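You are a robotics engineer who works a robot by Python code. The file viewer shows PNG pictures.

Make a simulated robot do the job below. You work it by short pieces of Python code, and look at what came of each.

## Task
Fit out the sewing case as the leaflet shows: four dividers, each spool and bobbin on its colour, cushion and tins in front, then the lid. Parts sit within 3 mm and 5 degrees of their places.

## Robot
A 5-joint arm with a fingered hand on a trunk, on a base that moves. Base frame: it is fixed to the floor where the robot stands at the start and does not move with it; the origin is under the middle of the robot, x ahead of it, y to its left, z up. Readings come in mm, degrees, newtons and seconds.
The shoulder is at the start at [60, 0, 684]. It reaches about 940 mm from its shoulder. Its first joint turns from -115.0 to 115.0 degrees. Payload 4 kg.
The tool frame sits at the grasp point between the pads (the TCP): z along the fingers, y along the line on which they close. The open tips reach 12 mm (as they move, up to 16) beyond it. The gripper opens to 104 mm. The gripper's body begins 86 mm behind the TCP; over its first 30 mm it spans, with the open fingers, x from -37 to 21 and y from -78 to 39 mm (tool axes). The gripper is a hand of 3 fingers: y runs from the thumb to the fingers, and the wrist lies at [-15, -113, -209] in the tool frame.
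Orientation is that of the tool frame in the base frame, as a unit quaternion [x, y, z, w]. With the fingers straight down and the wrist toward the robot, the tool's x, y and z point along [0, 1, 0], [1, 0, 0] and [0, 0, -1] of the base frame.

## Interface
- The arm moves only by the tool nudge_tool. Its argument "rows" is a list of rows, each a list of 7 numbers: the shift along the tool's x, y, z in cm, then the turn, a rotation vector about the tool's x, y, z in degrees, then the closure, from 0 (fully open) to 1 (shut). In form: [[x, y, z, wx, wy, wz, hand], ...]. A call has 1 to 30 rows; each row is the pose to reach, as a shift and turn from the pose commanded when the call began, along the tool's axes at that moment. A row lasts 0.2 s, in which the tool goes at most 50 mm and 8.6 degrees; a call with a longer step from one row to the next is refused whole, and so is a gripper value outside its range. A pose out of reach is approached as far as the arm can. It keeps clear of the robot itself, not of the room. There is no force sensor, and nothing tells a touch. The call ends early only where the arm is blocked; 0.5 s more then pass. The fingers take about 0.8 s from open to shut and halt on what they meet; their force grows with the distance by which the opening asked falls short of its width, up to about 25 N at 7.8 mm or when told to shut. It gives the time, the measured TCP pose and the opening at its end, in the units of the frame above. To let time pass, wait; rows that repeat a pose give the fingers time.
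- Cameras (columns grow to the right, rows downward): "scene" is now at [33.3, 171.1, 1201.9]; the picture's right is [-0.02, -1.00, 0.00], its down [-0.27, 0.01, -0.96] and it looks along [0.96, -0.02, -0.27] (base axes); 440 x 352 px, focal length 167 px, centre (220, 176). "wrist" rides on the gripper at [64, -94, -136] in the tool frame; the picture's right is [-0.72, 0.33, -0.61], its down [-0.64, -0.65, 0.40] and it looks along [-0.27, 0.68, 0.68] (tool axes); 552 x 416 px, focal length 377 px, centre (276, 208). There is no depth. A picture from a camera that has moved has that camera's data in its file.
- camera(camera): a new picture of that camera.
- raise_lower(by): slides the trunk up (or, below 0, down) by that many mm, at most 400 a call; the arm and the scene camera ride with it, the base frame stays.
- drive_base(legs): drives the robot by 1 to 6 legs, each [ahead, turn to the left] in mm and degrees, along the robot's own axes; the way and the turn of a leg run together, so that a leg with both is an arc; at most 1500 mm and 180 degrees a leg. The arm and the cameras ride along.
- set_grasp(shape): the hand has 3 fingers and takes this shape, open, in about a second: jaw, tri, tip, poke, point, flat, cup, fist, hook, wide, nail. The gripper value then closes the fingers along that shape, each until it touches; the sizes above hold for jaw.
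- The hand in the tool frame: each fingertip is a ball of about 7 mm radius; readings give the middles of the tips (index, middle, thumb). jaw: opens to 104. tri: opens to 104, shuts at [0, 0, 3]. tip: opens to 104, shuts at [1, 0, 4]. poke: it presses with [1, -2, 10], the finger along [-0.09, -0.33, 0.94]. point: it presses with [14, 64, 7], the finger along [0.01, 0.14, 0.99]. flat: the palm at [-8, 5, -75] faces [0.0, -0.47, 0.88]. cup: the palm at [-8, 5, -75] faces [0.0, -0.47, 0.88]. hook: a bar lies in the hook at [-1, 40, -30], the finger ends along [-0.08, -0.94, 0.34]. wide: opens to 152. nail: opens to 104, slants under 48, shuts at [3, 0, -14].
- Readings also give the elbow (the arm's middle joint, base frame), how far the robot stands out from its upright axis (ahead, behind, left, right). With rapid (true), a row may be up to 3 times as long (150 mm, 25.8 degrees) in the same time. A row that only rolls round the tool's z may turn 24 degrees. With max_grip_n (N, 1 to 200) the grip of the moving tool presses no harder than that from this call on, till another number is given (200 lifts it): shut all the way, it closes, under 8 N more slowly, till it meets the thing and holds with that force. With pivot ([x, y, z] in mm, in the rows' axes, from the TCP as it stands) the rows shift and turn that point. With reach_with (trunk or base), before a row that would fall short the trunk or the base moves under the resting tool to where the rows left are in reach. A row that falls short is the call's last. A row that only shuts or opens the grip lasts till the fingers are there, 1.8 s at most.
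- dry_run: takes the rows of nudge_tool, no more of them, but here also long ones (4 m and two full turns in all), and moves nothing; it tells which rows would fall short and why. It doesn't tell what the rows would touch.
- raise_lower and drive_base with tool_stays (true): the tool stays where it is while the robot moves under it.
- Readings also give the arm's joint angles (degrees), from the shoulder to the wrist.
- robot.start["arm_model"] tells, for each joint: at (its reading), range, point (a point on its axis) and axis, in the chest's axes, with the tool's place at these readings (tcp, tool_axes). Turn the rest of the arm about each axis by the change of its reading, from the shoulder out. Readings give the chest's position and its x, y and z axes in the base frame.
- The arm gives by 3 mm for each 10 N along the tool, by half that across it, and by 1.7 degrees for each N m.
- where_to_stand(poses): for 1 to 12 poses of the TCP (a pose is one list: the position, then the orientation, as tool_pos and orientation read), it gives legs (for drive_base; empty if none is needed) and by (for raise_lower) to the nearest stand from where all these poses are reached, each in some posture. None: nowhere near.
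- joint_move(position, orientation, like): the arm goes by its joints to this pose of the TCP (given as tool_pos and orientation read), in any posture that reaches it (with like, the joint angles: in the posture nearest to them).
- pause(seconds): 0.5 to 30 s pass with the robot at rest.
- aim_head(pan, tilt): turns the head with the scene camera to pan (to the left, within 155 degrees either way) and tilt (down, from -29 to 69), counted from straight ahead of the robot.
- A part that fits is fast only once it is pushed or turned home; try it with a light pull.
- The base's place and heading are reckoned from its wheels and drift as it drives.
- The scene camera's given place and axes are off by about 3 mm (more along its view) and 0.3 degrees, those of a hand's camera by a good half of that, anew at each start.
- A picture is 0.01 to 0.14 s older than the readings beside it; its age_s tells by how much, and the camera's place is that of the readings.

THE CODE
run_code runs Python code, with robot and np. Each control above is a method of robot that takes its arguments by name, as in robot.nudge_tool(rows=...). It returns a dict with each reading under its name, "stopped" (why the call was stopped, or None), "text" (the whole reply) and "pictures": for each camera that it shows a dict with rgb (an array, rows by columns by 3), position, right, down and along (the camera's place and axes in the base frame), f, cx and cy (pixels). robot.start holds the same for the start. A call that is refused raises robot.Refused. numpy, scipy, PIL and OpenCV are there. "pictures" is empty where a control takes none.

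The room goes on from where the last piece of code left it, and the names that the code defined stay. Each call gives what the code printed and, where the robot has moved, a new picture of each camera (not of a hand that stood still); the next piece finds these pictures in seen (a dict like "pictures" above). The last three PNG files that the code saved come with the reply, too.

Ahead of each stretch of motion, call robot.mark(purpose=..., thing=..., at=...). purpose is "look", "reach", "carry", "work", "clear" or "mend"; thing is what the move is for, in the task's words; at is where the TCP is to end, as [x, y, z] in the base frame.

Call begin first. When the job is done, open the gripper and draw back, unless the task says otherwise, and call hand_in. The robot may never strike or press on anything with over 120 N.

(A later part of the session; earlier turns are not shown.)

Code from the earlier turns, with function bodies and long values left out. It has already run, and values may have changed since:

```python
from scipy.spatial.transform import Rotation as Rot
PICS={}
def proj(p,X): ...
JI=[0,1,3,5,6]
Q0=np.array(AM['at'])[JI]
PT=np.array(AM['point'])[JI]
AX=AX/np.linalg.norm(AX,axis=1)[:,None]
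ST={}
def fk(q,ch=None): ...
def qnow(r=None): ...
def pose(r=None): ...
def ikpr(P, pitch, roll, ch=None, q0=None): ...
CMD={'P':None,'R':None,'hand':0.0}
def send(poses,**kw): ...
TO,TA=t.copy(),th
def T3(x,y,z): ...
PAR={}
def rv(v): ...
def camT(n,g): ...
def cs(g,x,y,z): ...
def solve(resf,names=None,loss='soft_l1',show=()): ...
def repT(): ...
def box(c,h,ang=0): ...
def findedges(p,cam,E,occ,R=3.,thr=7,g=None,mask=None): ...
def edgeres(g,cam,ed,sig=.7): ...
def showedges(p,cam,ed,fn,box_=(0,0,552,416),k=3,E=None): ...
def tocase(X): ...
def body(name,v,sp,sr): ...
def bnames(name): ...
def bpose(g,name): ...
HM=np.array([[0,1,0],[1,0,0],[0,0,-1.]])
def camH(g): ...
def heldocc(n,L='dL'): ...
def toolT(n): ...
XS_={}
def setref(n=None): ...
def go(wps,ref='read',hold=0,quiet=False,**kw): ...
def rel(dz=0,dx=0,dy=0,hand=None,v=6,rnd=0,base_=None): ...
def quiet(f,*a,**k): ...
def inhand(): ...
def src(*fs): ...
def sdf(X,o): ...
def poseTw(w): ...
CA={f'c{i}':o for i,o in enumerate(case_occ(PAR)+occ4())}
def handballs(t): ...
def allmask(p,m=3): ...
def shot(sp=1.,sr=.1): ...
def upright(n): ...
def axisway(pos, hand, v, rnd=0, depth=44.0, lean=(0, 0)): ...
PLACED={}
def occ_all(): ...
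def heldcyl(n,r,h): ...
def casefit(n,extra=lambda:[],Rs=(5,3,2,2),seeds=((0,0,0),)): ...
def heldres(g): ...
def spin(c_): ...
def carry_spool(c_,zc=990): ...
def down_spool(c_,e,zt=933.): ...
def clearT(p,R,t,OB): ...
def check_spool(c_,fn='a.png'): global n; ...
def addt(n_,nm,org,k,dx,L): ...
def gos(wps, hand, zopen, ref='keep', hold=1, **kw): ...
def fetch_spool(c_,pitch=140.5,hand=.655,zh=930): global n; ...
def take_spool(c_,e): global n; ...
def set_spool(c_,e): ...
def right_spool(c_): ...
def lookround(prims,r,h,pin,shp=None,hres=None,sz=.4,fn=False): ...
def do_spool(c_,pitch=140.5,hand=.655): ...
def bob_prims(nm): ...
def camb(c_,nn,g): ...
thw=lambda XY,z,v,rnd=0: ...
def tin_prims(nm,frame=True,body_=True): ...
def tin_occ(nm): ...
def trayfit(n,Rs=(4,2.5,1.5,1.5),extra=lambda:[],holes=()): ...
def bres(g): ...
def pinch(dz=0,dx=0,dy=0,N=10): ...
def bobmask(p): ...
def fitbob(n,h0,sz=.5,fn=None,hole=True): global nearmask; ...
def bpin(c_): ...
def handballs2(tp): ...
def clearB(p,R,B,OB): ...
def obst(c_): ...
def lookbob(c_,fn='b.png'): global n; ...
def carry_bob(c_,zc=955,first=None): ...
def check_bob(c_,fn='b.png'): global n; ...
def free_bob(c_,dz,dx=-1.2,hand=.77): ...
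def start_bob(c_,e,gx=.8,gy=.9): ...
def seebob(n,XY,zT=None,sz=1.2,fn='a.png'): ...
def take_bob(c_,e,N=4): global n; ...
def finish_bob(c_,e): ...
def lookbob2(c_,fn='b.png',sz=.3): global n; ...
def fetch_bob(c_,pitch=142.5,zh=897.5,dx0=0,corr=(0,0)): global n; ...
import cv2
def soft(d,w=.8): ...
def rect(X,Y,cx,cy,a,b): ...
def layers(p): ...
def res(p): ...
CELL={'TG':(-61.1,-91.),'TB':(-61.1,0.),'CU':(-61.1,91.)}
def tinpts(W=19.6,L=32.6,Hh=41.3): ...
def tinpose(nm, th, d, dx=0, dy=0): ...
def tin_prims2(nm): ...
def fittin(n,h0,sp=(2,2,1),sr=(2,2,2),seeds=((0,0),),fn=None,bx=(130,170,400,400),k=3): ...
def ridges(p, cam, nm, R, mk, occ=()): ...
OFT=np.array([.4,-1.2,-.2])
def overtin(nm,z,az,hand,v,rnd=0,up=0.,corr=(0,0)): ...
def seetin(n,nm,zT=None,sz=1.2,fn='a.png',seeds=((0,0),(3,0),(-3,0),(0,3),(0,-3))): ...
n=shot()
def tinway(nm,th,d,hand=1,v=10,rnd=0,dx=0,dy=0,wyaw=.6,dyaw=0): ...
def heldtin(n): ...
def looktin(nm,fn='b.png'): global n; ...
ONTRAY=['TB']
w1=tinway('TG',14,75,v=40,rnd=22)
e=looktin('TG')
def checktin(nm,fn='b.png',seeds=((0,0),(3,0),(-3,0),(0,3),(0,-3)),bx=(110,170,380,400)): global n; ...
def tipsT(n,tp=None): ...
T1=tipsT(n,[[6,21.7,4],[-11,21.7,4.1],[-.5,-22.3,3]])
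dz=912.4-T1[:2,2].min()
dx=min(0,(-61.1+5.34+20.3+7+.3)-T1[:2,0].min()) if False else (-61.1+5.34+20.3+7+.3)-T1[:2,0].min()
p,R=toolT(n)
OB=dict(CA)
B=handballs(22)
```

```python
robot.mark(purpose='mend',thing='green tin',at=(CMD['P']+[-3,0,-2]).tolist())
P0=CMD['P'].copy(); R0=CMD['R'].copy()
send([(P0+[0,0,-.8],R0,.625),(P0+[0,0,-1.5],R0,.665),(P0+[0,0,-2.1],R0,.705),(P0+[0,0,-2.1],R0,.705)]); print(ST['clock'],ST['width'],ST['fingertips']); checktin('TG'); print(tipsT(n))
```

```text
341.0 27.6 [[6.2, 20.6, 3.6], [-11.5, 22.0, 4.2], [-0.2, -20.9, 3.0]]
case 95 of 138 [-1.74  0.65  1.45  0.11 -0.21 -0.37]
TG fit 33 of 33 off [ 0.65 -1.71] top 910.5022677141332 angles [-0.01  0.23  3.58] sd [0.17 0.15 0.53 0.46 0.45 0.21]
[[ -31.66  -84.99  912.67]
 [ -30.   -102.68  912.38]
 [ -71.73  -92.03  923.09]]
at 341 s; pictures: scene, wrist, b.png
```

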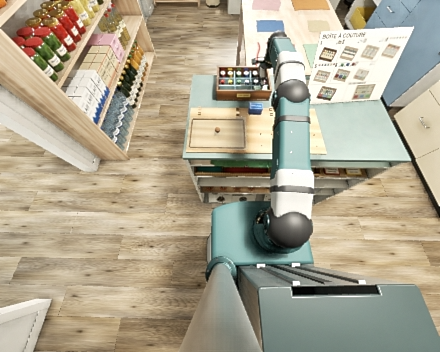

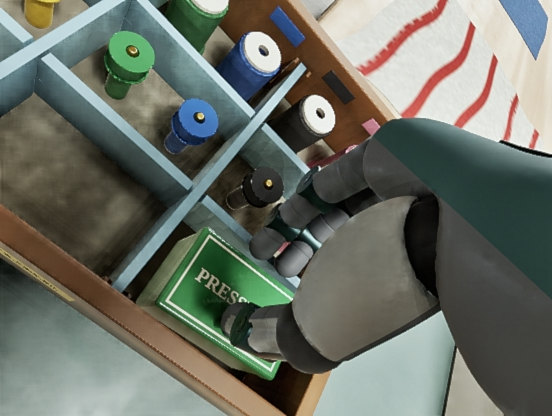

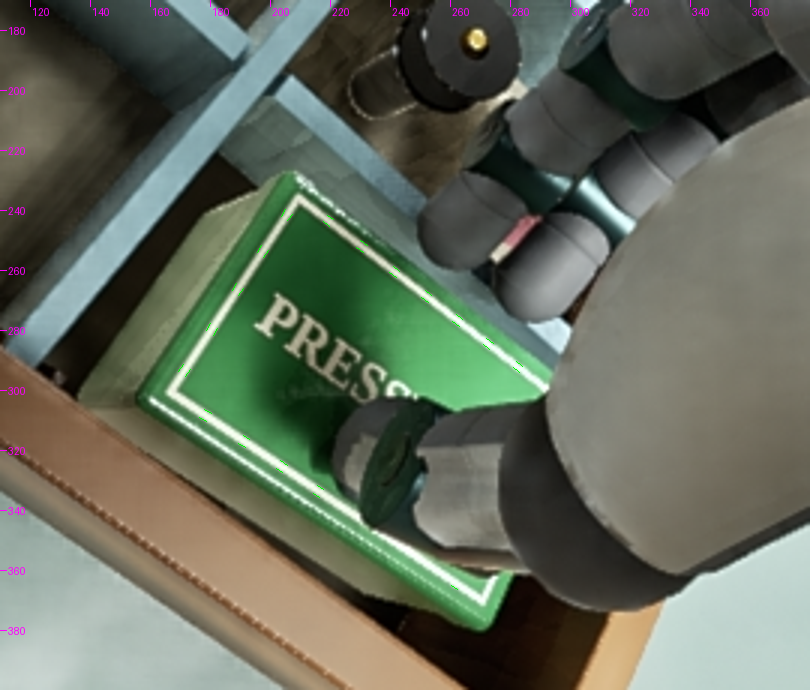

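```python
def tinpose(nm,th,d,dx=0,dy=0):
    # tin tipped back by th, its middle over its place and d higher than when it stands
    M=rv([0,0,PAR['ca']])@rv([0,th,0]); C=cs(PAR,CELL[nm][0]+dx,CELL[nm][1]+dy,PAR['zf']+20.4+d); return C-M@np.array([0,0,-20.4]),M
EDG=np.array([0,0,-20.4]); CELL={'TG':(-61.2,-91.2),'TB':(-61.2,0.),'CU':(-61.2,91.2)}
OB=dict(CA); OB.update(PLACED); oh=np.array([.6,-.3,-.7])
for dx in (0,1.5):
    for th in (0,14,17,20,23):
        row=[]
        for d in (13,15,17,19,22,26):
            o,M=tinpose('TB',th,d,dx); RH=M; p=o-RH@oh; R=RH@HM
            X=o+tinpts()@M.T; ct=min(sdf(X,ob).min() for ob in OB.values())
            B=handballs(29.5); Bc=handballs(26.3)
            row.append('d%d tin %.1f f %.1f th %.1f'%(d,ct,clearB(p,R,Bc[:20],OB)[0][0],clearB(p,R,B[20:],OB)[0][0]))
        print(dx,th,' | '.join(row))
print([ (k,np.round(ikpr(T3(405,-289,925),k,0)[0],1)) for k in (157,160,163,166)]); print([ (j.get('range')) for j in robot.start['arm_model']['joints']] if 'joints' in robot.start['arm_model'] else robot.start['arm_model'])
```

```text
0 0 d13 tin 6.3 f 9.9 th -8.8 | d15 tin 6.3 f 11.9 th -8.8 | d17 tin 6.3 f 13.9 th -6.8 | d19 tin 6.3 f 15.9 th -4.8 | d22 tin 6.3 f 18.8 th -1.8 | d26 tin 6.3 f 22.8 th 2.2
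0 14 d13 tin 4.8 f 3.0 th -2.2 | d15 tin 4.8 f 5.0 th -0.7 | d17 tin 4.8 f 7.0 th 1.0 | d19 tin 4.8 f 9.0 th 2.8 | d22 tin 4.8 f 12.0 th 5.6 | d26 tin 4.8 f 16.0 th 9.4
0 17 d13 tin 4.0 f 1.4 th -0.3 | d15 tin 4.0 f 3.4 th 1.1 | d17 tin 4.0 f 5.4 th 2.7 | d19 tin 4.0 f 7.4 th 4.5 | d22 tin 4.0 f 10.4 th 7.2 | d26 tin 4.0 f 14.4 th 11.0
0 20 d13 tin 3.3 f -0.1 th 1.5 | d15 tin 3.3 f 1.9 th 2.9 | d17 tin 3.3 f 3.9 th 4.5 | d19 tin 3.3 f 5.9 th 6.2 | d22 tin 3.3 f 8.9 th 8.9 | d26 tin 3.3 f 12.9 th 12.6
0 23 d13 tin 2.7 f -1.7 th 3.4 | d15 tin 2.7 f 0.3 th 4.7 | d17 tin 2.7 f 2.3 th 6.3 | d19 tin 2.7 f 4.3 th 7.9 | d22 tin 2.7 f 7.3 th 10.5 | d26 tin 2.7 f 11.3 th 14.1
1.5 0 d13 tin 7.2 f 9.7 th -7.3 | d15 tin 7.2 f 11.7 th -7.3 | d17 tin 7.2 f 13.7 th -6.8 | d19 tin 7.2 f 15.7 th -4.8 | d22 tin 7.2 f 18.7 th -1.8 | d26 tin 7.2 f 22.7 th 2.2
1.5 14 d13 tin 5.4 f 3.0 th -1.0 | d15 tin 5.4 f 5.0 th 0.3 | d17 tin 5.4 f 7.0 th 1.8 | d19 tin 5.4 f 9.0 th 3.5 | d22 tin 5.4 f 12.0 th 6.1 | d26 tin 5.5 f 16.0 th 9.8
1.5 17 d13 tin 5.4 f 1.4 th 0.9 | d15 tin 5.4 f 3.4 th 2.1 | d17 tin 5.4 f 5.4 th 3.6 | d19 tin 5.4 f 7.4 th 5.2 | d22 tin 5.4 f 10.4 th 7.8 | d26 tin 5.5 f 14.4 th 11.5
1.5 20 d13 tin 4.8 f -0.1 th 2.7 | d15 tin 4.8 f 1.9 th 4.0 | d17 tin 4.8 f 3.9 th 5.4 | d19 tin 4.8 f 5.9 th 7.0 | d22 tin 4.8 f 8.9 th 9.6 | d26 tin 4.8 f 12.9 th 13.1
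1.5 23 d13 tin 4.2 f -1.7 th 4.5 | d15 tin 4.2 f 0.3 th 5.8 | d17 tin 4.2 f 2.3 th 7.2 | d19 tin 4.2 f 4.3 th 8.8 | d22 tin 4.2 f 7.3 th 11.3 | d26 tin 4.2 f 11.3 th 14.8
[(157, array([ -2. , -15.4,  79.3,  93. ,   0. ])), (160, array([ -2. ,  -6.8,  66.8, 100. ,   0. ])), (163, array([ -2. ,   3.5,  50.8, 108.8,   0. ])), (166, array([ -2. ,  22.1,  18.3, 125.6,   0. ]))]
{'at': [-2.53, -13.57, 0.0, 35.3, 0.0, 64.15, 5.23], 'range': [[-112.0, 112.0], [-18.0, 155.0], [0.0, 0.0], [2.0, 147.0], [0.0, 0.0], [-115.0, 115.0], [-172.0, 172.0]], 'point': [[60.0, 0.0, -99.9], [60.0, -0.1, 0.1], [36.2, -1.1, 99.0], [16.8, -2.0, 338.7], [24.1, -1.7, 458.0], [113.2, 2.2, 682.0], [183.0, 5.3, 687.0]], 'axis': [[0.0, 0.0001, -1.0], [-0.0442, 0.999, 0.0001], [0.0, 0.0, 0.0], [-0.0442, 0.999, 0.0001], [0.0, 0.0, 0.0], [-0.0442, 0.999, 0.0001], [0.9964, 0.0441, 0.0719]], 'slides': [False, False, False, False, False, False, False], 'tcp': [349.4, 31.0, 665.2], 'tool_axes': [[-0.0506, 0.9946, 0.091], [0.5457, -0.0488, 0.8365], [0.8364, 0.0919, -0.5403]]}
at 341 s; pictures: none, as the robot has not moved
```

```python
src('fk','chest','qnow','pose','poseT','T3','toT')
import types,builtins
mine={'p','R','o','M','X','B','row','ct','oh','d','th','dx','dz','res','s','rect','soft','layers','A_','SS','uu','vv','box_','ims','L','v','fs','w','w1','T1','P0','R0','OB','Bc','RH','Mh','dep','htilt','t_','zT','h0','e','e2','p0','f','im','nm','json','glob','os','CELL','EDG','OFT'}
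def names(co):
    s_=set(co.co_names)
    for c in co.co_consts:
        if isinstance(c,types.CodeType): s_|=names(c)
    return s_
import dis
def gl(co):
    s_={i.argval for i in dis.get_instructions(co) if i.opname=='LOAD_GLOBAL'}
    for c in co.co_consts:
        if isinstance(c,types.CodeType): s_|=gl(c)
    return s_
for k_,fn_ in list(globals().items()):
    if isinstance(fn_,types.FunctionType) and fn_.__globals__ is globals():
        u=gl(fn_.__code__)&mine
        if u: print(k_,u)
```

```text
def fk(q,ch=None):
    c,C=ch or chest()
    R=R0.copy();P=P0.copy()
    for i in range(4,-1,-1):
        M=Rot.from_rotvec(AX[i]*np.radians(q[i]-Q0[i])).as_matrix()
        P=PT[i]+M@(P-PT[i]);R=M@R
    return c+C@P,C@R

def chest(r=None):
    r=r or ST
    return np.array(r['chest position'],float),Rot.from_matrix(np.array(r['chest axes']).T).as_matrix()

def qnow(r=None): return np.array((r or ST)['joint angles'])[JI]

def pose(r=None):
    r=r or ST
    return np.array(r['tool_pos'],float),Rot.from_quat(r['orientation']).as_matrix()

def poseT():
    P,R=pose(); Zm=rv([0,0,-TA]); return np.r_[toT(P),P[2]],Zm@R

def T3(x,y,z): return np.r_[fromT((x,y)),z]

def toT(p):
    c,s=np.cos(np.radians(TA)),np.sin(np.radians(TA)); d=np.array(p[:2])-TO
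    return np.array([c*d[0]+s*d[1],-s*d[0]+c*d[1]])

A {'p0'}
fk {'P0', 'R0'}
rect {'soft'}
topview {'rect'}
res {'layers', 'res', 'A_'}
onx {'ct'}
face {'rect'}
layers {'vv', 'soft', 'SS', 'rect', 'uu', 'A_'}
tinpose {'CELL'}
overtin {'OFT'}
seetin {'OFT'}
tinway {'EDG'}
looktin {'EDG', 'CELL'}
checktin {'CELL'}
at 341 s; pictures: none, as the robot has not moved
```

```python
am=robot.start['arm_model']; print(JI,Q0,np.array(am['at'])[JI]); print(np.array(AX)-np.array(am['axis'])[JI]); print(np.array(PT)-np.array(am['point'])[JI])
P0=np.array(am['tcp'],float); R0=Rot.from_matrix(np.array(am['tool_axes']).T).as_matrix()
print('w1',w1[0],fk(tinway.q)[0]); print('reading',pose()[0],fk(qnow())[0],np.degrees(Rot.from_matrix(fk(qnow())[1]@pose()[1].T).as_rotvec()))
q_,e_=ikpr(CMD['P'],*XS_['pr']); print(q_,np.degrees(Rot.from_matrix(fk(q_)[1]@CMD['R'].T).as_rotvec()))
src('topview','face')
```

```text
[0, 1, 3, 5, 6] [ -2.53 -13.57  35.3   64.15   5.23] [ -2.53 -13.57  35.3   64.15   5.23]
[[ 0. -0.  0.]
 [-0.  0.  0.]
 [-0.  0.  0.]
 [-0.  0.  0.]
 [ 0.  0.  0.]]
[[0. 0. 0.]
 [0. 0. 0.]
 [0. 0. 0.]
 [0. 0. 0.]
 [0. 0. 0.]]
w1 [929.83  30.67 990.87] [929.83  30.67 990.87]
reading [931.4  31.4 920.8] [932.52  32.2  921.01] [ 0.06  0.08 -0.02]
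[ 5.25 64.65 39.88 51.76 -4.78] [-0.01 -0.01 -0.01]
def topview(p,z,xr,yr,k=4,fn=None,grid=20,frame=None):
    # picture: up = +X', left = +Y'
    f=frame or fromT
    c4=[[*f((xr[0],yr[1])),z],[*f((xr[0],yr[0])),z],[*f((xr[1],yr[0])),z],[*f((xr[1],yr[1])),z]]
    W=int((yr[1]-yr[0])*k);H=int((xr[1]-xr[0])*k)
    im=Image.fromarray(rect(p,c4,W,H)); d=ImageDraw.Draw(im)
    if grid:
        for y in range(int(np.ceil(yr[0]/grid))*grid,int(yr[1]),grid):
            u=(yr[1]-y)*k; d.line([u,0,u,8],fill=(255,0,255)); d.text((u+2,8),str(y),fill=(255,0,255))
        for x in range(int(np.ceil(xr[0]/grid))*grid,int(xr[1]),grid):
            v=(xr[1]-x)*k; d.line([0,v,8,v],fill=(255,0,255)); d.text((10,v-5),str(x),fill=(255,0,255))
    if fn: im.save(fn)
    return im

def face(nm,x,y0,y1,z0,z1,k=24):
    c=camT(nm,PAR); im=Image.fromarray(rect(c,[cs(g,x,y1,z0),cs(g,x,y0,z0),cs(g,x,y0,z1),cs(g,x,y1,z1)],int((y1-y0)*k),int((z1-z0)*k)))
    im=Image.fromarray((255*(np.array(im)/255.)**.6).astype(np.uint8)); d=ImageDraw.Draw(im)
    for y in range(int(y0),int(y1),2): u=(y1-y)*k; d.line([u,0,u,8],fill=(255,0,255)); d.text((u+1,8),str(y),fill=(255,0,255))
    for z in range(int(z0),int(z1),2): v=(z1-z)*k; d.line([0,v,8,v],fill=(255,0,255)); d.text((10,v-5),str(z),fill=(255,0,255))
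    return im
at 341 s; pictures: none, as the robot has not moved
```

```python
def rect(p,c4,W,H):
    c4=np.array(c4,float); a,b=np.meshgrid((np.arange(W)+.5)/W,(np.arange(H)+.5)/H)
    X=c4[3]+a[...,None]*(c4[2]-c4[3])+b[...,None]*(c4[0]-c4[3]); uv=proj(p,X.reshape(-1,3)).reshape(H,W,2).astype(np.float32)-.5
    return cv2.remap(p['rgb'],uv[...,0],uv[...,1],cv2.INTER_CUBIC)
def _t():
    # which closing line at the pick leaves the tin square and level at its place
    keep=inhand()
    for az in (-6,-5,-4,-3):
        w=overtin('TB',910.5,az,.49,20); p,R,q=poseTw(w); RH=R@HM.T; Mh=RH.T@bpose(PAR,'TB')[1]; c=np.degrees(np.arctan2(Mh[1,0],Mh[0,0])); ab=np.degrees(Rot.from_matrix(rv([0,0,-c])@Mh).as_rotvec())
        body('H',[.5,-.5,-.6,ab[0],ab[1],c],1,1); tinway('TB',19,15.5); print(az,'in hand',inhand()[3:],'left over',tinway.err,tinway.q)
    PAR.update(zip(bnames('H'),keep))
_t()
```

```text
-6 in hand [-3.5   0.11  1.74] left over [-0.56 -0.   -0.48] [-1.34 81.99  4.86 75.01  7.03]
-5 in hand [-2.79  0.04  0.74] left over [-0.58 -0.   -0.49] [-1.39 81.11  6.57 74.23  5.87]
-4 in hand [-2.08 -0.01 -0.26] left over [-0.6  -0.   -0.51] [-1.45 80.    8.73 73.22  4.7 ]
-3 in hand [-1.38 -0.03 -1.26] left over [-0.6  -0.03 -0.57] [-1.5  78.16 12.32 71.47  3.59]
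at 341 s; pictures: none, as the robot has not moved
```

```python
def _t():
    global n,e
    w=overtin('TB',927,-4.3,.49,20); robot.mark(purpose='reach',thing='blue tin',at=T3(PAR['TBx'],PAR['TBy'],910).tolist())
    setref(n)
    gos([rel(4,dx=1.5,v=6,rnd=1),rel(16,dx=2,v=16),rel(36,dx=2,v=25,rnd=15),overtin('TB',958,-4.3,.49,40,20),w],.49,938)
    repT(); n=shot(); e=seetin(n,'TB'); print('to go',e)
_t()
```

```text
t 343.2 P [804.1  78.2 924.8] err [ 4.35 -1.85 -2.2 ] rot err [-0.26 -0.01  0.25] w 50.9 q [  3.4  32.6 102.4   7.8   3.3] chest [141.6, 148.6, 1093.3] base [143.8, 148.9, -4.3]
  T: [ 272.48 -349.07  924.8 ] closing az -4.05 up 0.06 tilt 2.04 w 50.9
tin fit 44 of 45 [ -3.57  -0.3  -13.66  -1.01   0.72   0.18] sd [0.21 0.1  0.35 0.17 0.17 0.2 ]
to go [ -3.85   1.65 -13.42]
at 343 s; pictures: scene, wrist, a.png
```

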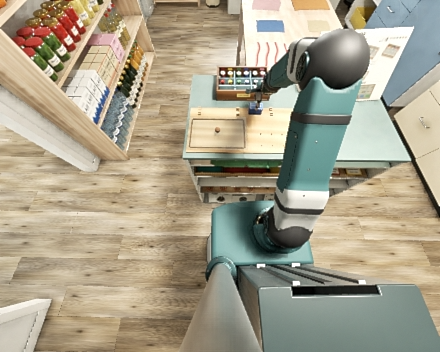

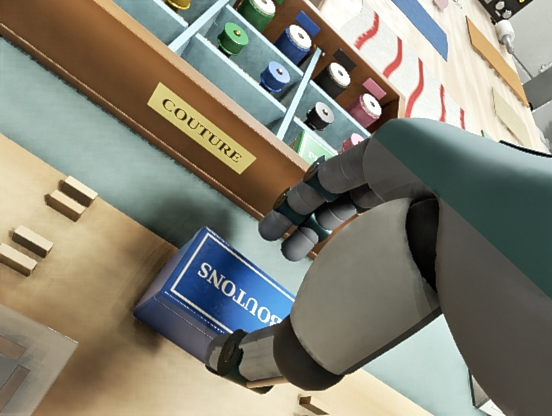

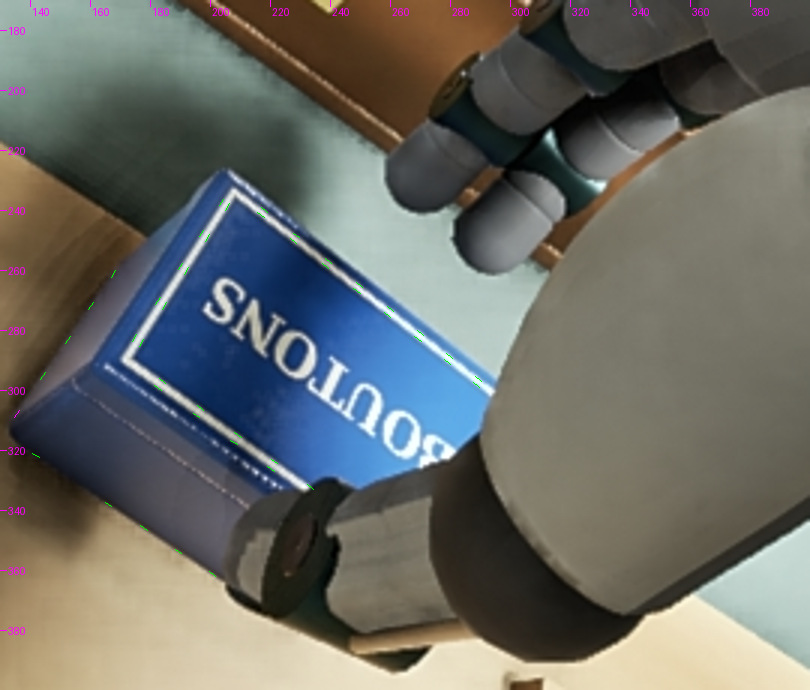

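```python
def _t():
    global n,e
    zT=PAR['TBz']-OFT[2]
    go([rel(-2,dx=-4.2,dy=1.,v=5,rnd=1),rel(-14.1,dx=-4.2,dy=1.,v=7)],ref='keep',hold=1); repT()
    n=shot(); e2=seetin(n,'TB',zT,1.,'b.png',((0,0),)); print('left',e2,ST['fingertips'])
    assert np.hypot(*e2[:2])<2.6 and abs(e2[2])<1.3
    h0=inhand(); pinch(N=8); n=shot(); fittin(n,h0,(2,2,.7),(1.5,1.5,2),fn='a.png')
_t()
```

```text
t 344.2 P [799.7  80.8 912.5] err [ 4.01 -0.71 -0.4 ] rot err [-0.27 -0.02  0.16] w 50.9 q [  3.3  33.6 103.5   5.8   3.4] chest [141.4, 148.6, 1093.2] base [143.8, 148.9, -4.3]
  T: [ 267.82 -346.99  912.5 ] closing az -4.05 up 0.06 tilt 2.04 w 50.9
tin fit 39 of 43 [ 0.61 -0.54  0.03 -1.33  0.72  0.24] sd [0.21 0.1  0.33 0.17 0.15 0.21]
left [0.26 0.63 0.25] [[6.0, 34.2, 4.2], [-11.1, 33.5, 3.8], [0.2, -35.8, 3.0]]
345.5 38.1 [[6.2, 25.9, 3.8], [-10.5, 27.1, 3.5], [0.0, -25.7, 2.5]]
tin fit 28 of 32 [ 0.33 -0.4   0.17 -0.91  1.32 -0.14] sd [0.25 0.12 0.42 0.19 0.19 0.25]
at 346 s; pictures: scene, wrist, b.png, a.png
```

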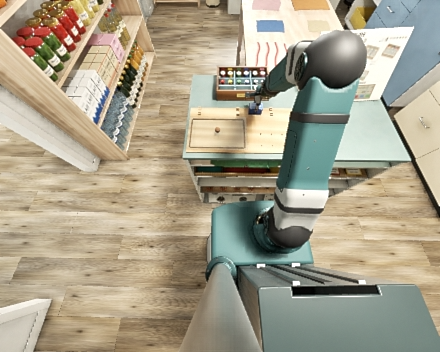

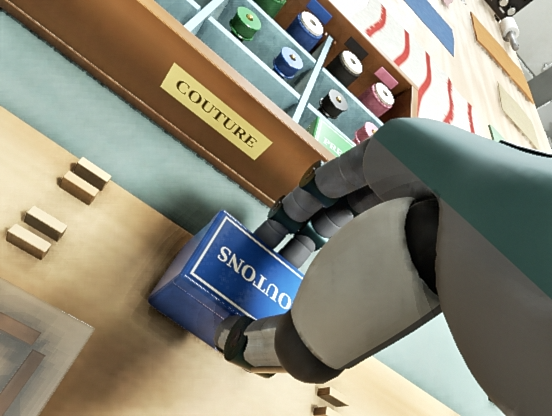

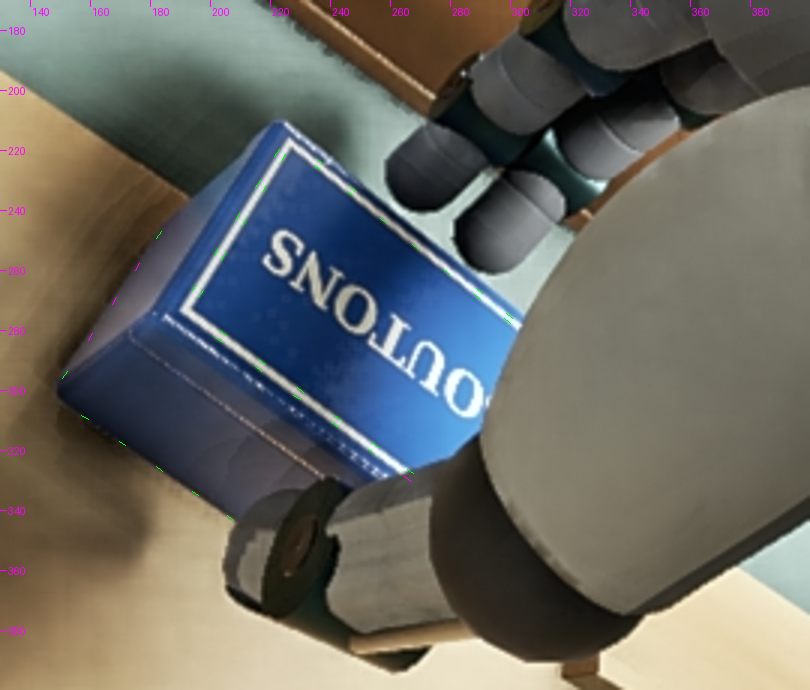

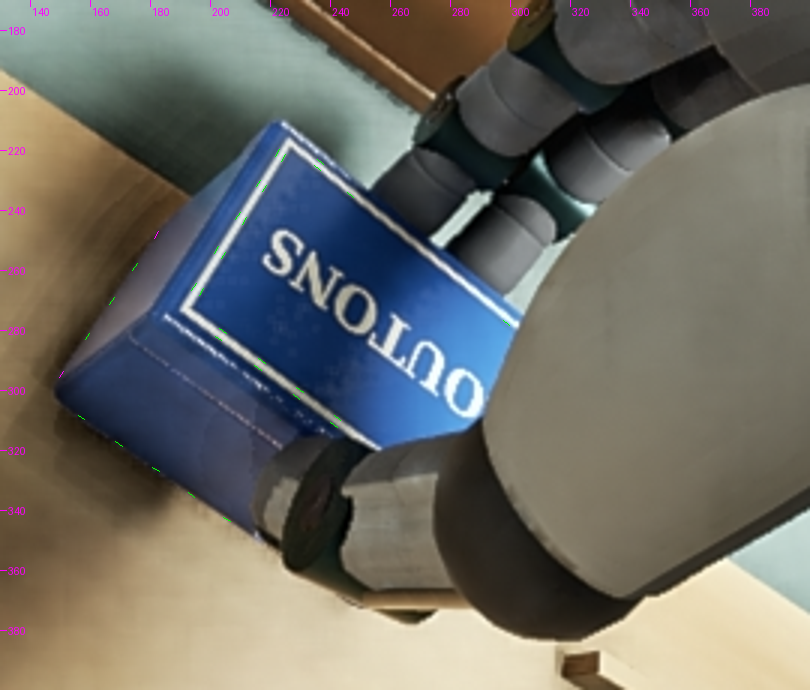

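```python
def looktin(nm,fn='b.png'):
    global n
    h0=inhand(); n=shot(); fittin(n,h0,(1,1,.5),(1.5,1.5,1.5),fn=fn); casefit(n,lambda:heldtin(n))
    o,M=heldocc(n); E=o+M@EDG; e=np.r_[tocase(E)-CELL[nm],E[2]-PAR['zf']-20.4]; p,R=toolT(n); OB=dict(CA); OB.update(PLACED); B=handballs2(ST['fingertips'])
    X=o+tinpts()@M.T
    print('middle off',e,'tip back %.1f side %.2f yaw %.2f'%(np.degrees(np.arcsin(M[0,2])),np.degrees(np.arcsin(M[2,1])),np.degrees(np.arctan2(-M[0,1],M[1,1]))-PAR['ca']),'TCP',p)
    print('room: tin %.1f'%min(sdf(X,ob).min() for ob in OB.values()),'fingers',clearB(p,R,B[:20],OB),'thumb',clearB(p,R,B[20:],OB),'opened',clearB(p,R,handballs(29.5)[20:],OB)); return e
def _t():
    global e,ONTRAY
    ONTRAY=[]; setref(n) if False else None
    w=tinway('TB',16,28,v=12,dx=0.5,dy=.5); print(w,tinway.err,tinway.q); w1=tinway('TB',12,82,v=40,rnd=22,dx=2); print(tinway.q)
    robot.mark(purpose='carry',thing='blue tin',at=w[0].tolist())
    go([rel(10,v=10),rel(995-CMD['P'][2],v=28,rnd=30),w1,w],ref='keep',hold=1); e=looktin('TB')
_t()
```

```text
(array([935.56, 124.17, 938.38]), np.float64(157.64557841760885), np.float64(3.515180899962021), 1, 12, 0) [0.42 0.   0.45] [-1.52 64.32 37.72 55.6   3.52]
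[-1.49 57.12 43.27 53.26  3.27]
t 348.5 P [936.1 124.2 938. ] err [ 0.54  0.03 -0.38] rot err [-0.12  0.03  0.34] w 38.1 q [-1.5 65.5 35.6 56.6  3. ] chest [141.3, 148.6, 1093.3] base [143.8, 148.9, -4.3]
tin fit 31 of 33 [-0.3  -0.33  0.13 -1.    4.65 -0.62] sd [0.22 0.11 0.4  0.19 0.19 0.21]
case 127 of 149 [-1.12 -0.23  0.54  0.07 -0.09 -0.31]
middle off [-1.38 -0.09 28.18] tip back 19.3 side 0.15 yaw 0.21 TCP [ 397.76 -289.09  938.07]
room: tin 2.0 fingers [(15.9, 'c31'), (20.3, 'bo_blue')] thumb [(11.2, 'c6'), (48.0, 'c11')] opened [(10.6, 'c6'), (48.6, 'c11')]
at 348 s; pictures: scene, wrist, b.png
```

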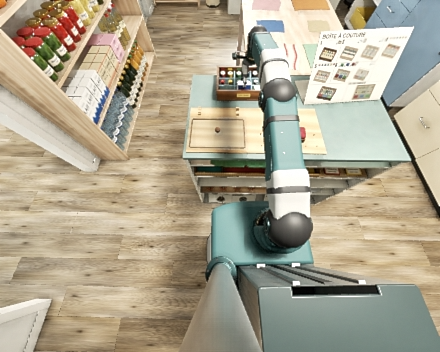

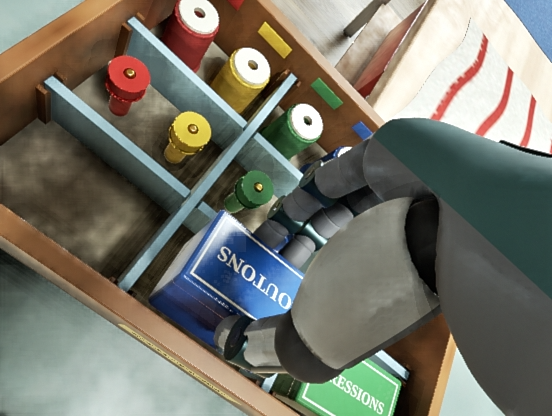

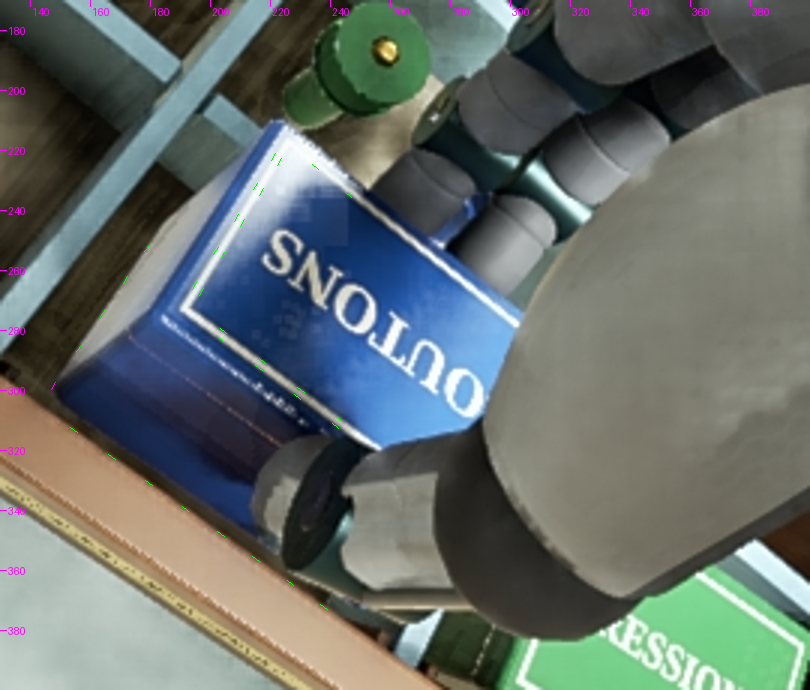

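```python
def refit(n,h0,fn=None):
    cam=camH(PAR); mk=allmask(PICS[n],2); body('H',h0,(1,1,.4),(.3,.3,1.5))
    for R_ in (2,1.3,1.2):
        ed=findedges(PICS[n],cam,tin_prims('H',body_=False),[],R_,thr=8,mask=mk) if R_<2 else ridges(PICS[n],cam,'H',3,mk)
        quiet(solve,lambda g:edgeres(g,cam,ed,.5),bnames('H'))
    r_=edgeres(PAR,cam,ed,.5); print('tin fit',(np.abs(r_)<1).sum(),'of',len(r_),inhand())
    if fn: showedges(PICS[n],cam,ed,fn,(130,170,400,400),3)
def looktin(nm,h0,fn='b.png',new=True):
    global n
    if new: n=shot()
    refit(n,h0,fn); casefit(n,lambda:heldtin(n))
    o,M=heldocc(n); E=o+M@EDG; e=np.r_[tocase(E)-CELL[nm],E[2]-PAR['zf']-20.4]; p,R=toolT(n); OB=dict(CA); OB.update(PLACED); B=handballs2(ST['fingertips'])
    X=o+tinpts()@M.T
    print('middle off',e,'tip back %.1f side %.2f yaw %.2f'%(np.degrees(np.arcsin(M[0,2])),np.degrees(np.arcsin(M[2,1])),np.degrees(np.arctan2(-M[0,1],M[1,1]))-PAR['ca']),'TCP',p)
    print('room: tin %.1f'%min(sdf(X,ob).min() for ob in OB.values()),'fingers',clearB(p,R,B[:20],OB),'thumb',clearB(p,R,B[20:],OB),'opened',clearB(p,R,handballs(29.5)[20:],OB)); return e
HTB=[.4,-.4,.1,-1.2,1.,0]
e=looktin('TB',HTB,new=False)
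def _t():
    # a second look at the green tin from here
    cam=camT(n,PAR); mk=allmask(PICS[n],3); h=[PAR[k] for k in bnames('TG')]; h[2]=910.8; body('Q',h,(3,3,.4),(.2,.2,3))
    for R_ in (4,2,1.3):
        ed=ridges(PICS[n],cam,'Q',R_,mk,occ_all()[:0]); SD=quiet(solve,lambda g:edgeres(g,cam,ed,.5),bnames('Q'))
    print('green',tocase(bpose(PAR,'Q')[0])-CELL['TG'],[round(PAR[k],2) for k in bnames('Q')],len(edgeres(PAR,cam,ed)),[round(SD[k],2) for k in bnames('Q')]); showedges(PICS[n],cam,ed,'a.png',(270,330,430,416),5)
_t()
```

```text
tin fit 20 of 20 [ 0.64 -0.41 -0.01 -1.34  1.08  0.05]
case 127 of 149 [-1.12 -0.23  0.54  0.07 -0.09 -0.31]
middle off [ 0.71 -0.28 27.41] tip back 15.7 side -0.03 yaw 0.92 TCP [ 397.76 -289.09  938.07]
room: tin 4.5 fingers [(15.9, 'c31'), (20.3, 'bo_blue')] thumb [(11.2, 'c6'), (48.0, 'c11')] opened [(10.6, 'c6'), (48.6, 'c11')]
green [ 0.63 -1.21] [392.79, -381.72, 910.63, 0.07, 0.26, 3.51] 13 [np.float64(0.15), np.float64(0.37), np.float64(0.37), np.float64(0.18), np.float64(0.2), np.float64(0.3)]
at 348 s; pictures: b.png, a.png
```

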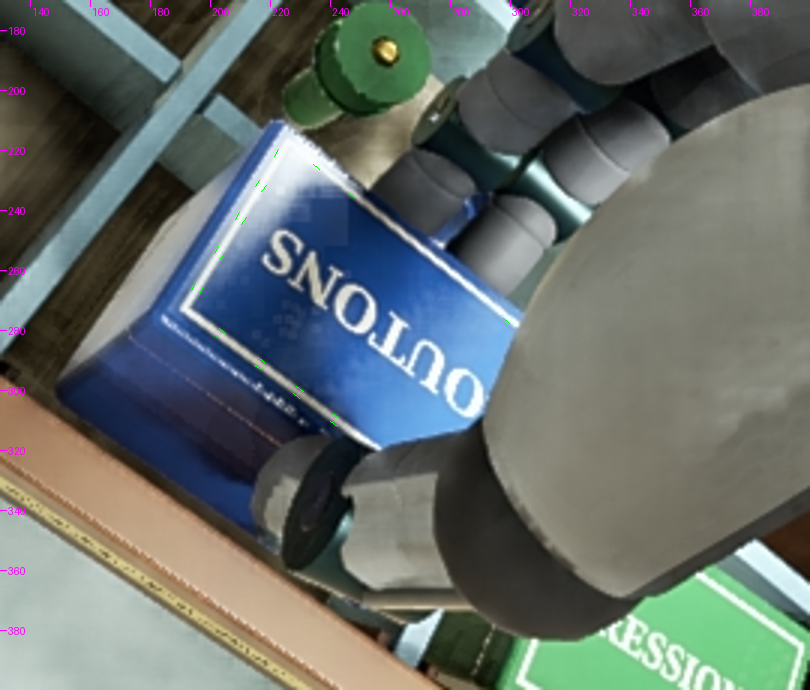

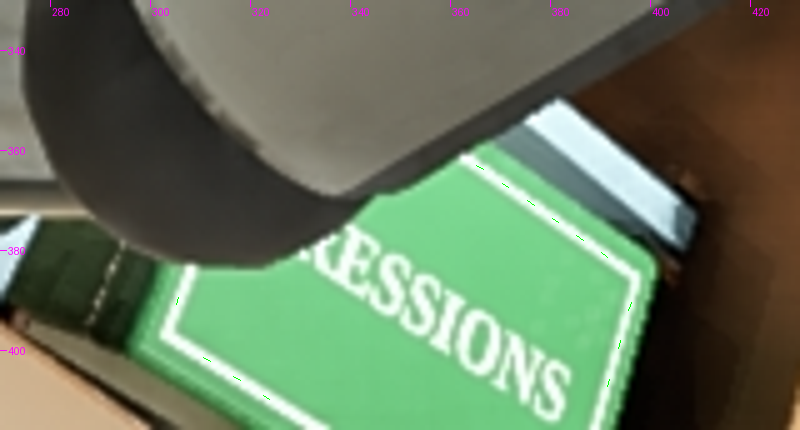

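```python
go([rel(-9.8,dx=0,dy=.5,v=4)],ref='keep',hold=1); e=looktin('TB',HTB)
```

```text
t 349.4 P [938.3 123.6 927.5] err [ 2.68 -1.07 -1.08] rot err [-0.12  0.04  0.31] w 38.1 q [-1.6 66.1 35.9 55.6  3.1] chest [141.6, 148.6, 1093.2] base [143.8, 148.9, -4.3]
tin fit 21 of 21 [ 0.65 -0.4  -0.01 -1.33  1.08  0.08]
case 118 of 143 [-0.36  0.36  0.51  0.16 -0.16 -0.36]
middle off [ 1.71  1.   17.43] tip back 15.7 side 0.01 yaw 0.97 TCP [ 398.76 -287.83  928.08]
room: tin 4.8 fingers [(5.9, 'c31'), (11.7, 'bo_blue')] thumb [(4.3, 'c6'), (41.8, 'c9')] opened [(2.2, 'c6'), (42.3, 'c9')]
at 349 s; pictures: scene, wrist, b.png
```

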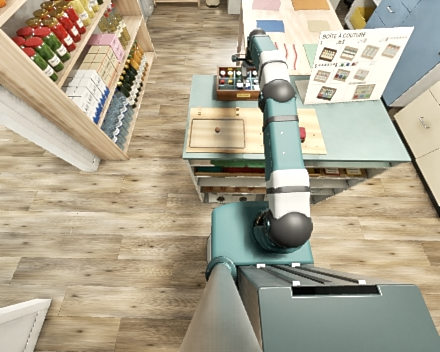

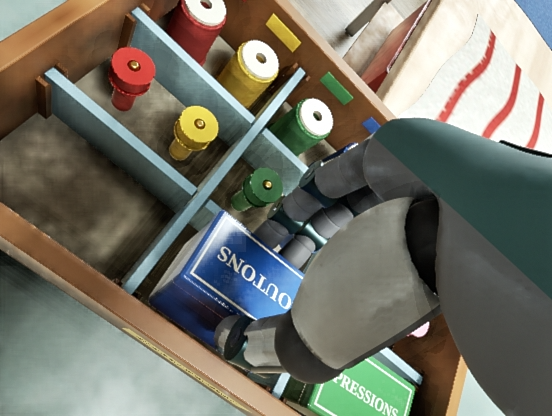

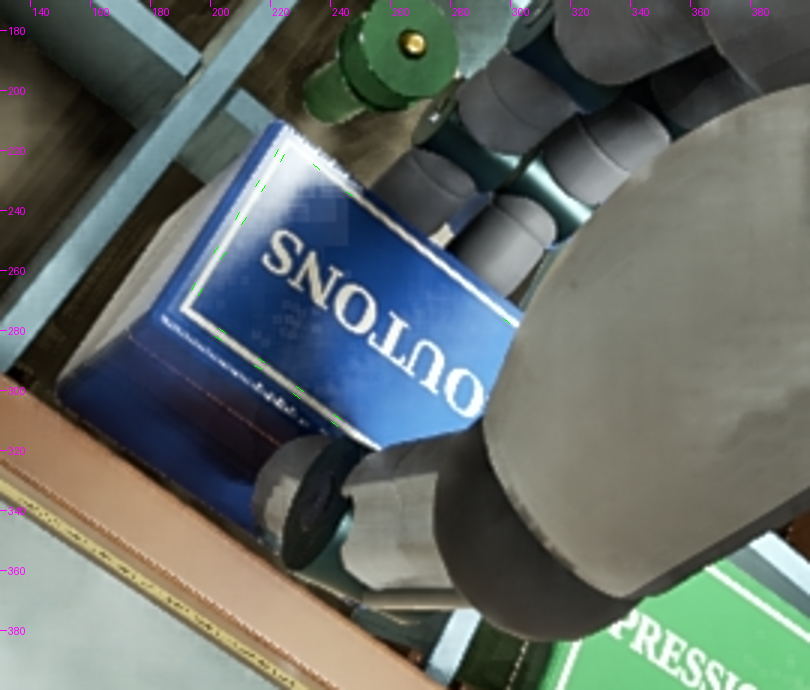

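```python
robot.mark(purpose='clear',thing='blue tin',at=CMD['P'].tolist())
send([(CMD['P'].copy(),CMD['R'].copy(),.58)]*3); print(ST['clock'],ST['width'],ST['fingertips']); checktin('TB'); print(tipsT(n))
```

```text
350.5 42.9 [[6.2, 28.8, 4.6], [-11.1, 29.4, 3.3], [0.5, -29.1, 3.0]]
case 128 of 147 [-1.13  0.48  0.04  0.08 -0.1  -0.29]
TB fit 32 of 32 off [ 1.63 -0.19] top 911.9973861335733 angles [ 0.04 -0.08  0.56] sd [0.19 0.13 0.59 0.47 0.46 0.25]
[[-28.13   8.18 917.27]
 [-27.07  -9.14 917.99]
 [-83.7    1.63 933.32]]
at 351 s; pictures: scene, wrist, b.png
```

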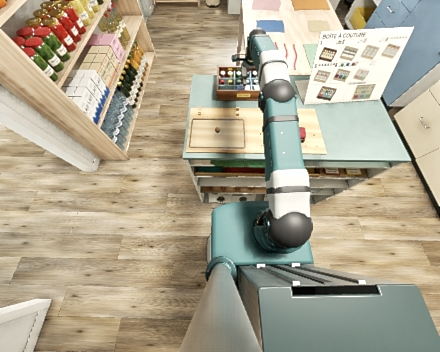

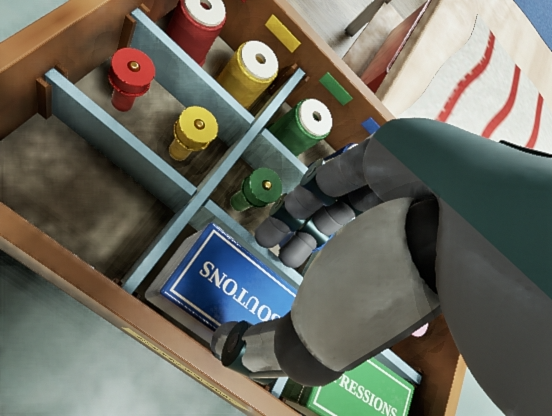

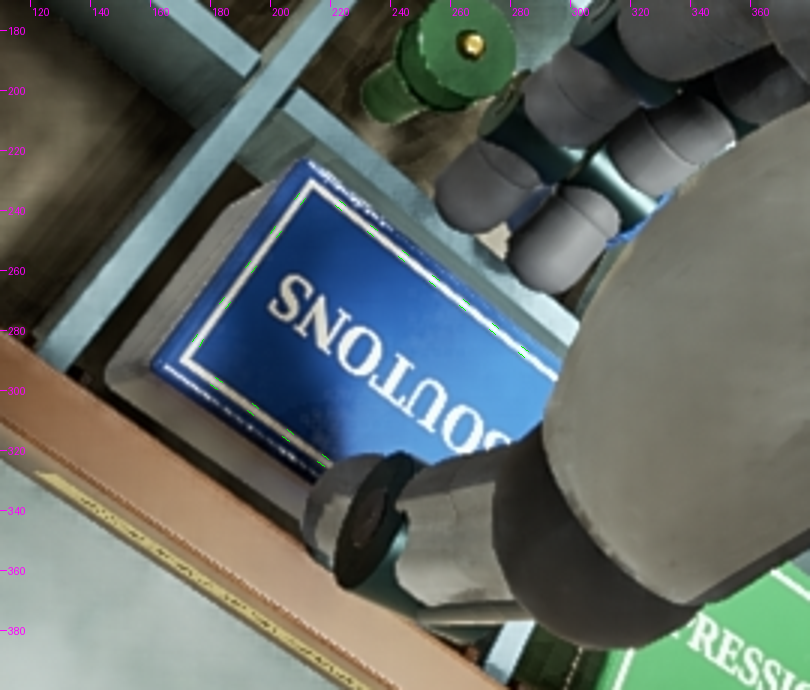

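```python
def _t():
    global n
    T1=tipsT(n,[[6.2,21,3.8],[-11.3,21.6,4.1],[-.3,-21.3,3]]); dx=-29.6-T1[:2,0].min(); dz=912.6-T1[:2,2].min(); print(T1,dx,dz)
    robot.mark(purpose='mend',thing='blue tin',at=(CMD['P']+rv([0,0,TA])@np.array([dx-4,0,dz])).tolist())
    P,R=CMD['P'].copy(),CMD['R'].copy(); D=lambda x,z:P+rv([0,0,TA])@np.array([x,1.,z])
    send([(D(dx*.5,0),R,.645),(D(dx,dz*.25),R,.705),(D(dx,dz*.65),R,.705),(D(dx,dz),R,.705),(D(dx,dz),R,.705)]); print(ST['clock'],ST['width'],ST['fingertips'])
    checktin('TB'); print(tipsT(n))
_t()
```

```text
[[-35.48   8.05 920.02]
 [-34.82  -9.43 919.19]
 [-76.14   0.94 931.33]] 5.878247352684021 -6.585210950344845
351.8 32.2 [[5.9, 22.0, 4.4], [-11.4, 22.7, 3.5], [0.1, -22.9, 2.4]]
case 118 of 143 [-0.8   0.16  0.8   0.15 -0.15 -0.42]
TB fit 30 of 30 off [ 1.6  -0.18] top 912.0174068506645 angles [ 0.06 -0.06  0.53] sd [0.19 0.13 0.59 0.47 0.46 0.25]
[[-29.36   7.98 912.19]
 [-28.3   -9.33 912.51]
 [-72.24   1.51 925.32]]
at 352 s; pictures: scene, wrist, b.png
```

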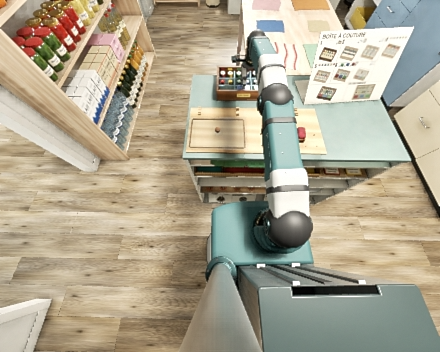

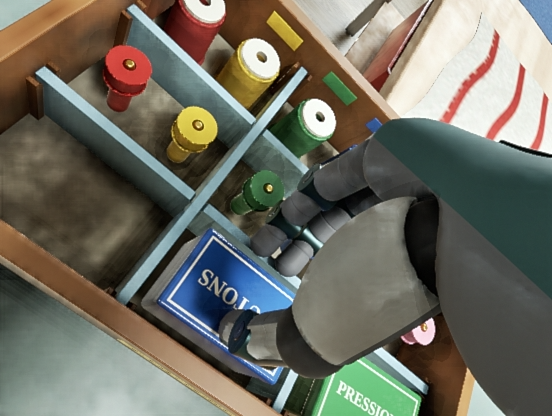

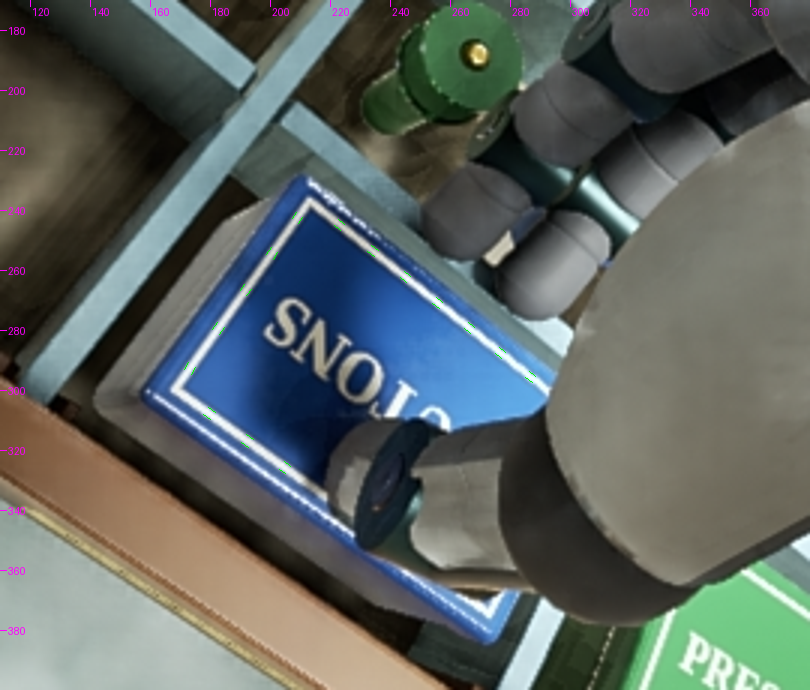

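```python
go([rel(0,dx=-1.6,dy=-2.5,v=2,rnd=.5),rel(0,dx=-3.9,dy=-2.5,v=1.3)],ref='keep',hold=1); checktin('TB'); print(tipsT(n))
```

```text
t 353.1 P [939.  123.  922.2] err [1.58 0.04 0.21] rot err [-0.12  0.04  0.43] w 32.1 q [-1.4 67.  35.4 55.3  2.9] chest [141.5, 148.6, 1093.2] base [143.8, 148.9, -4.3]
case 116 of 138 [-1.72 -0.57  0.52  0.03 -0.15 -0.27]
TB fit 25 of 25 off [ 1.65 -0.09] top 911.9530563153781 angles [ 0.05 -0.06  0.52] sd [0.21 0.13 0.61 0.46 0.46 0.26]
[[-33.13   5.8  911.55]
 [-32.08 -11.5  911.88]
 [-76.02  -0.62 924.69]]
at 353 s; pictures: scene, wrist, b.png
```

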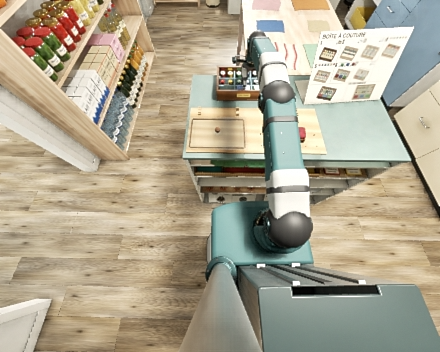

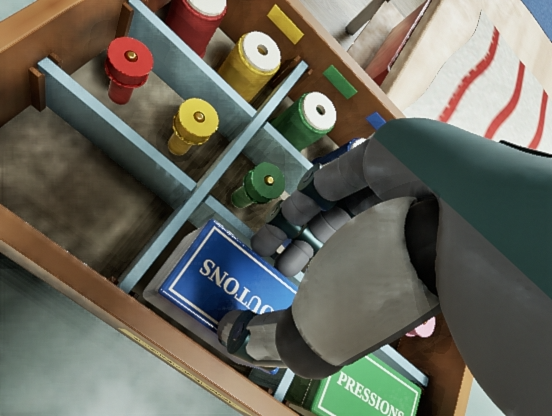

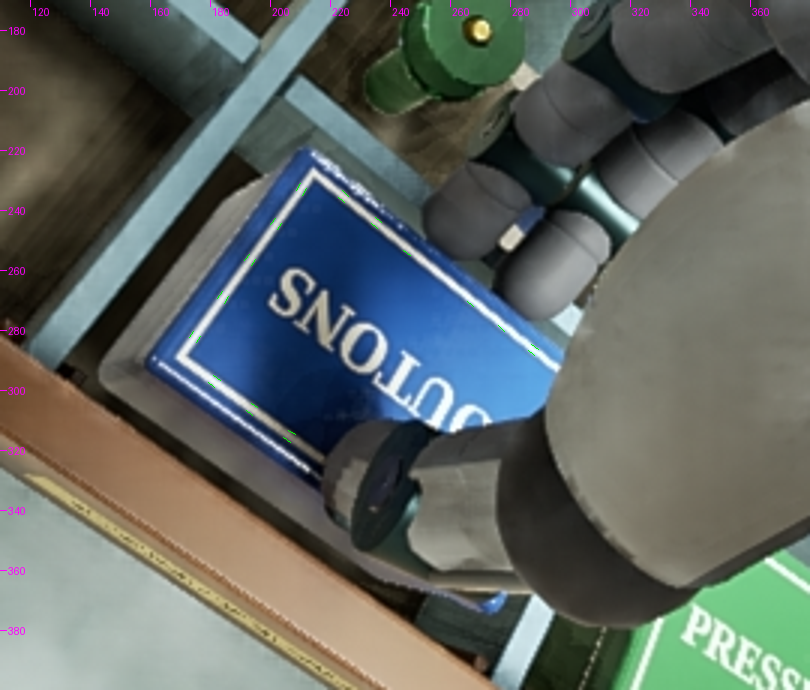

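```python
go([rel(.2,dx=-2.1,v=1.1)],ref='keep',hold=1); checktin('TB'); print(tipsT(n))
```

```text
t 353.8 P [937.3 124.1 920.9] err [ 1.97  0.91 -1.29] rot err [-0.12  0.03  0.42] w 32.3 q [-1.4 66.2 37.  54.5  3. ] chest [141.4, 148.6, 1093.2] base [143.8, 148.9, -4.3]
case 111 of 138 [-1.67 -1.42 -0.24  0.06 -0.13 -0.29]
TB fit 27 of 27 off [-0.27 -0.18] top 911.883653249785 angles [ 0.05 -0.06  0.06] sd [0.2  0.13 0.59 0.46 0.46 0.26]
[[-33.91   5.86 911.62]
 [-34.15 -11.55 911.77]
 [-78.08  -0.68 924.61]]
at 354 s; pictures: scene, wrist, b.png
```

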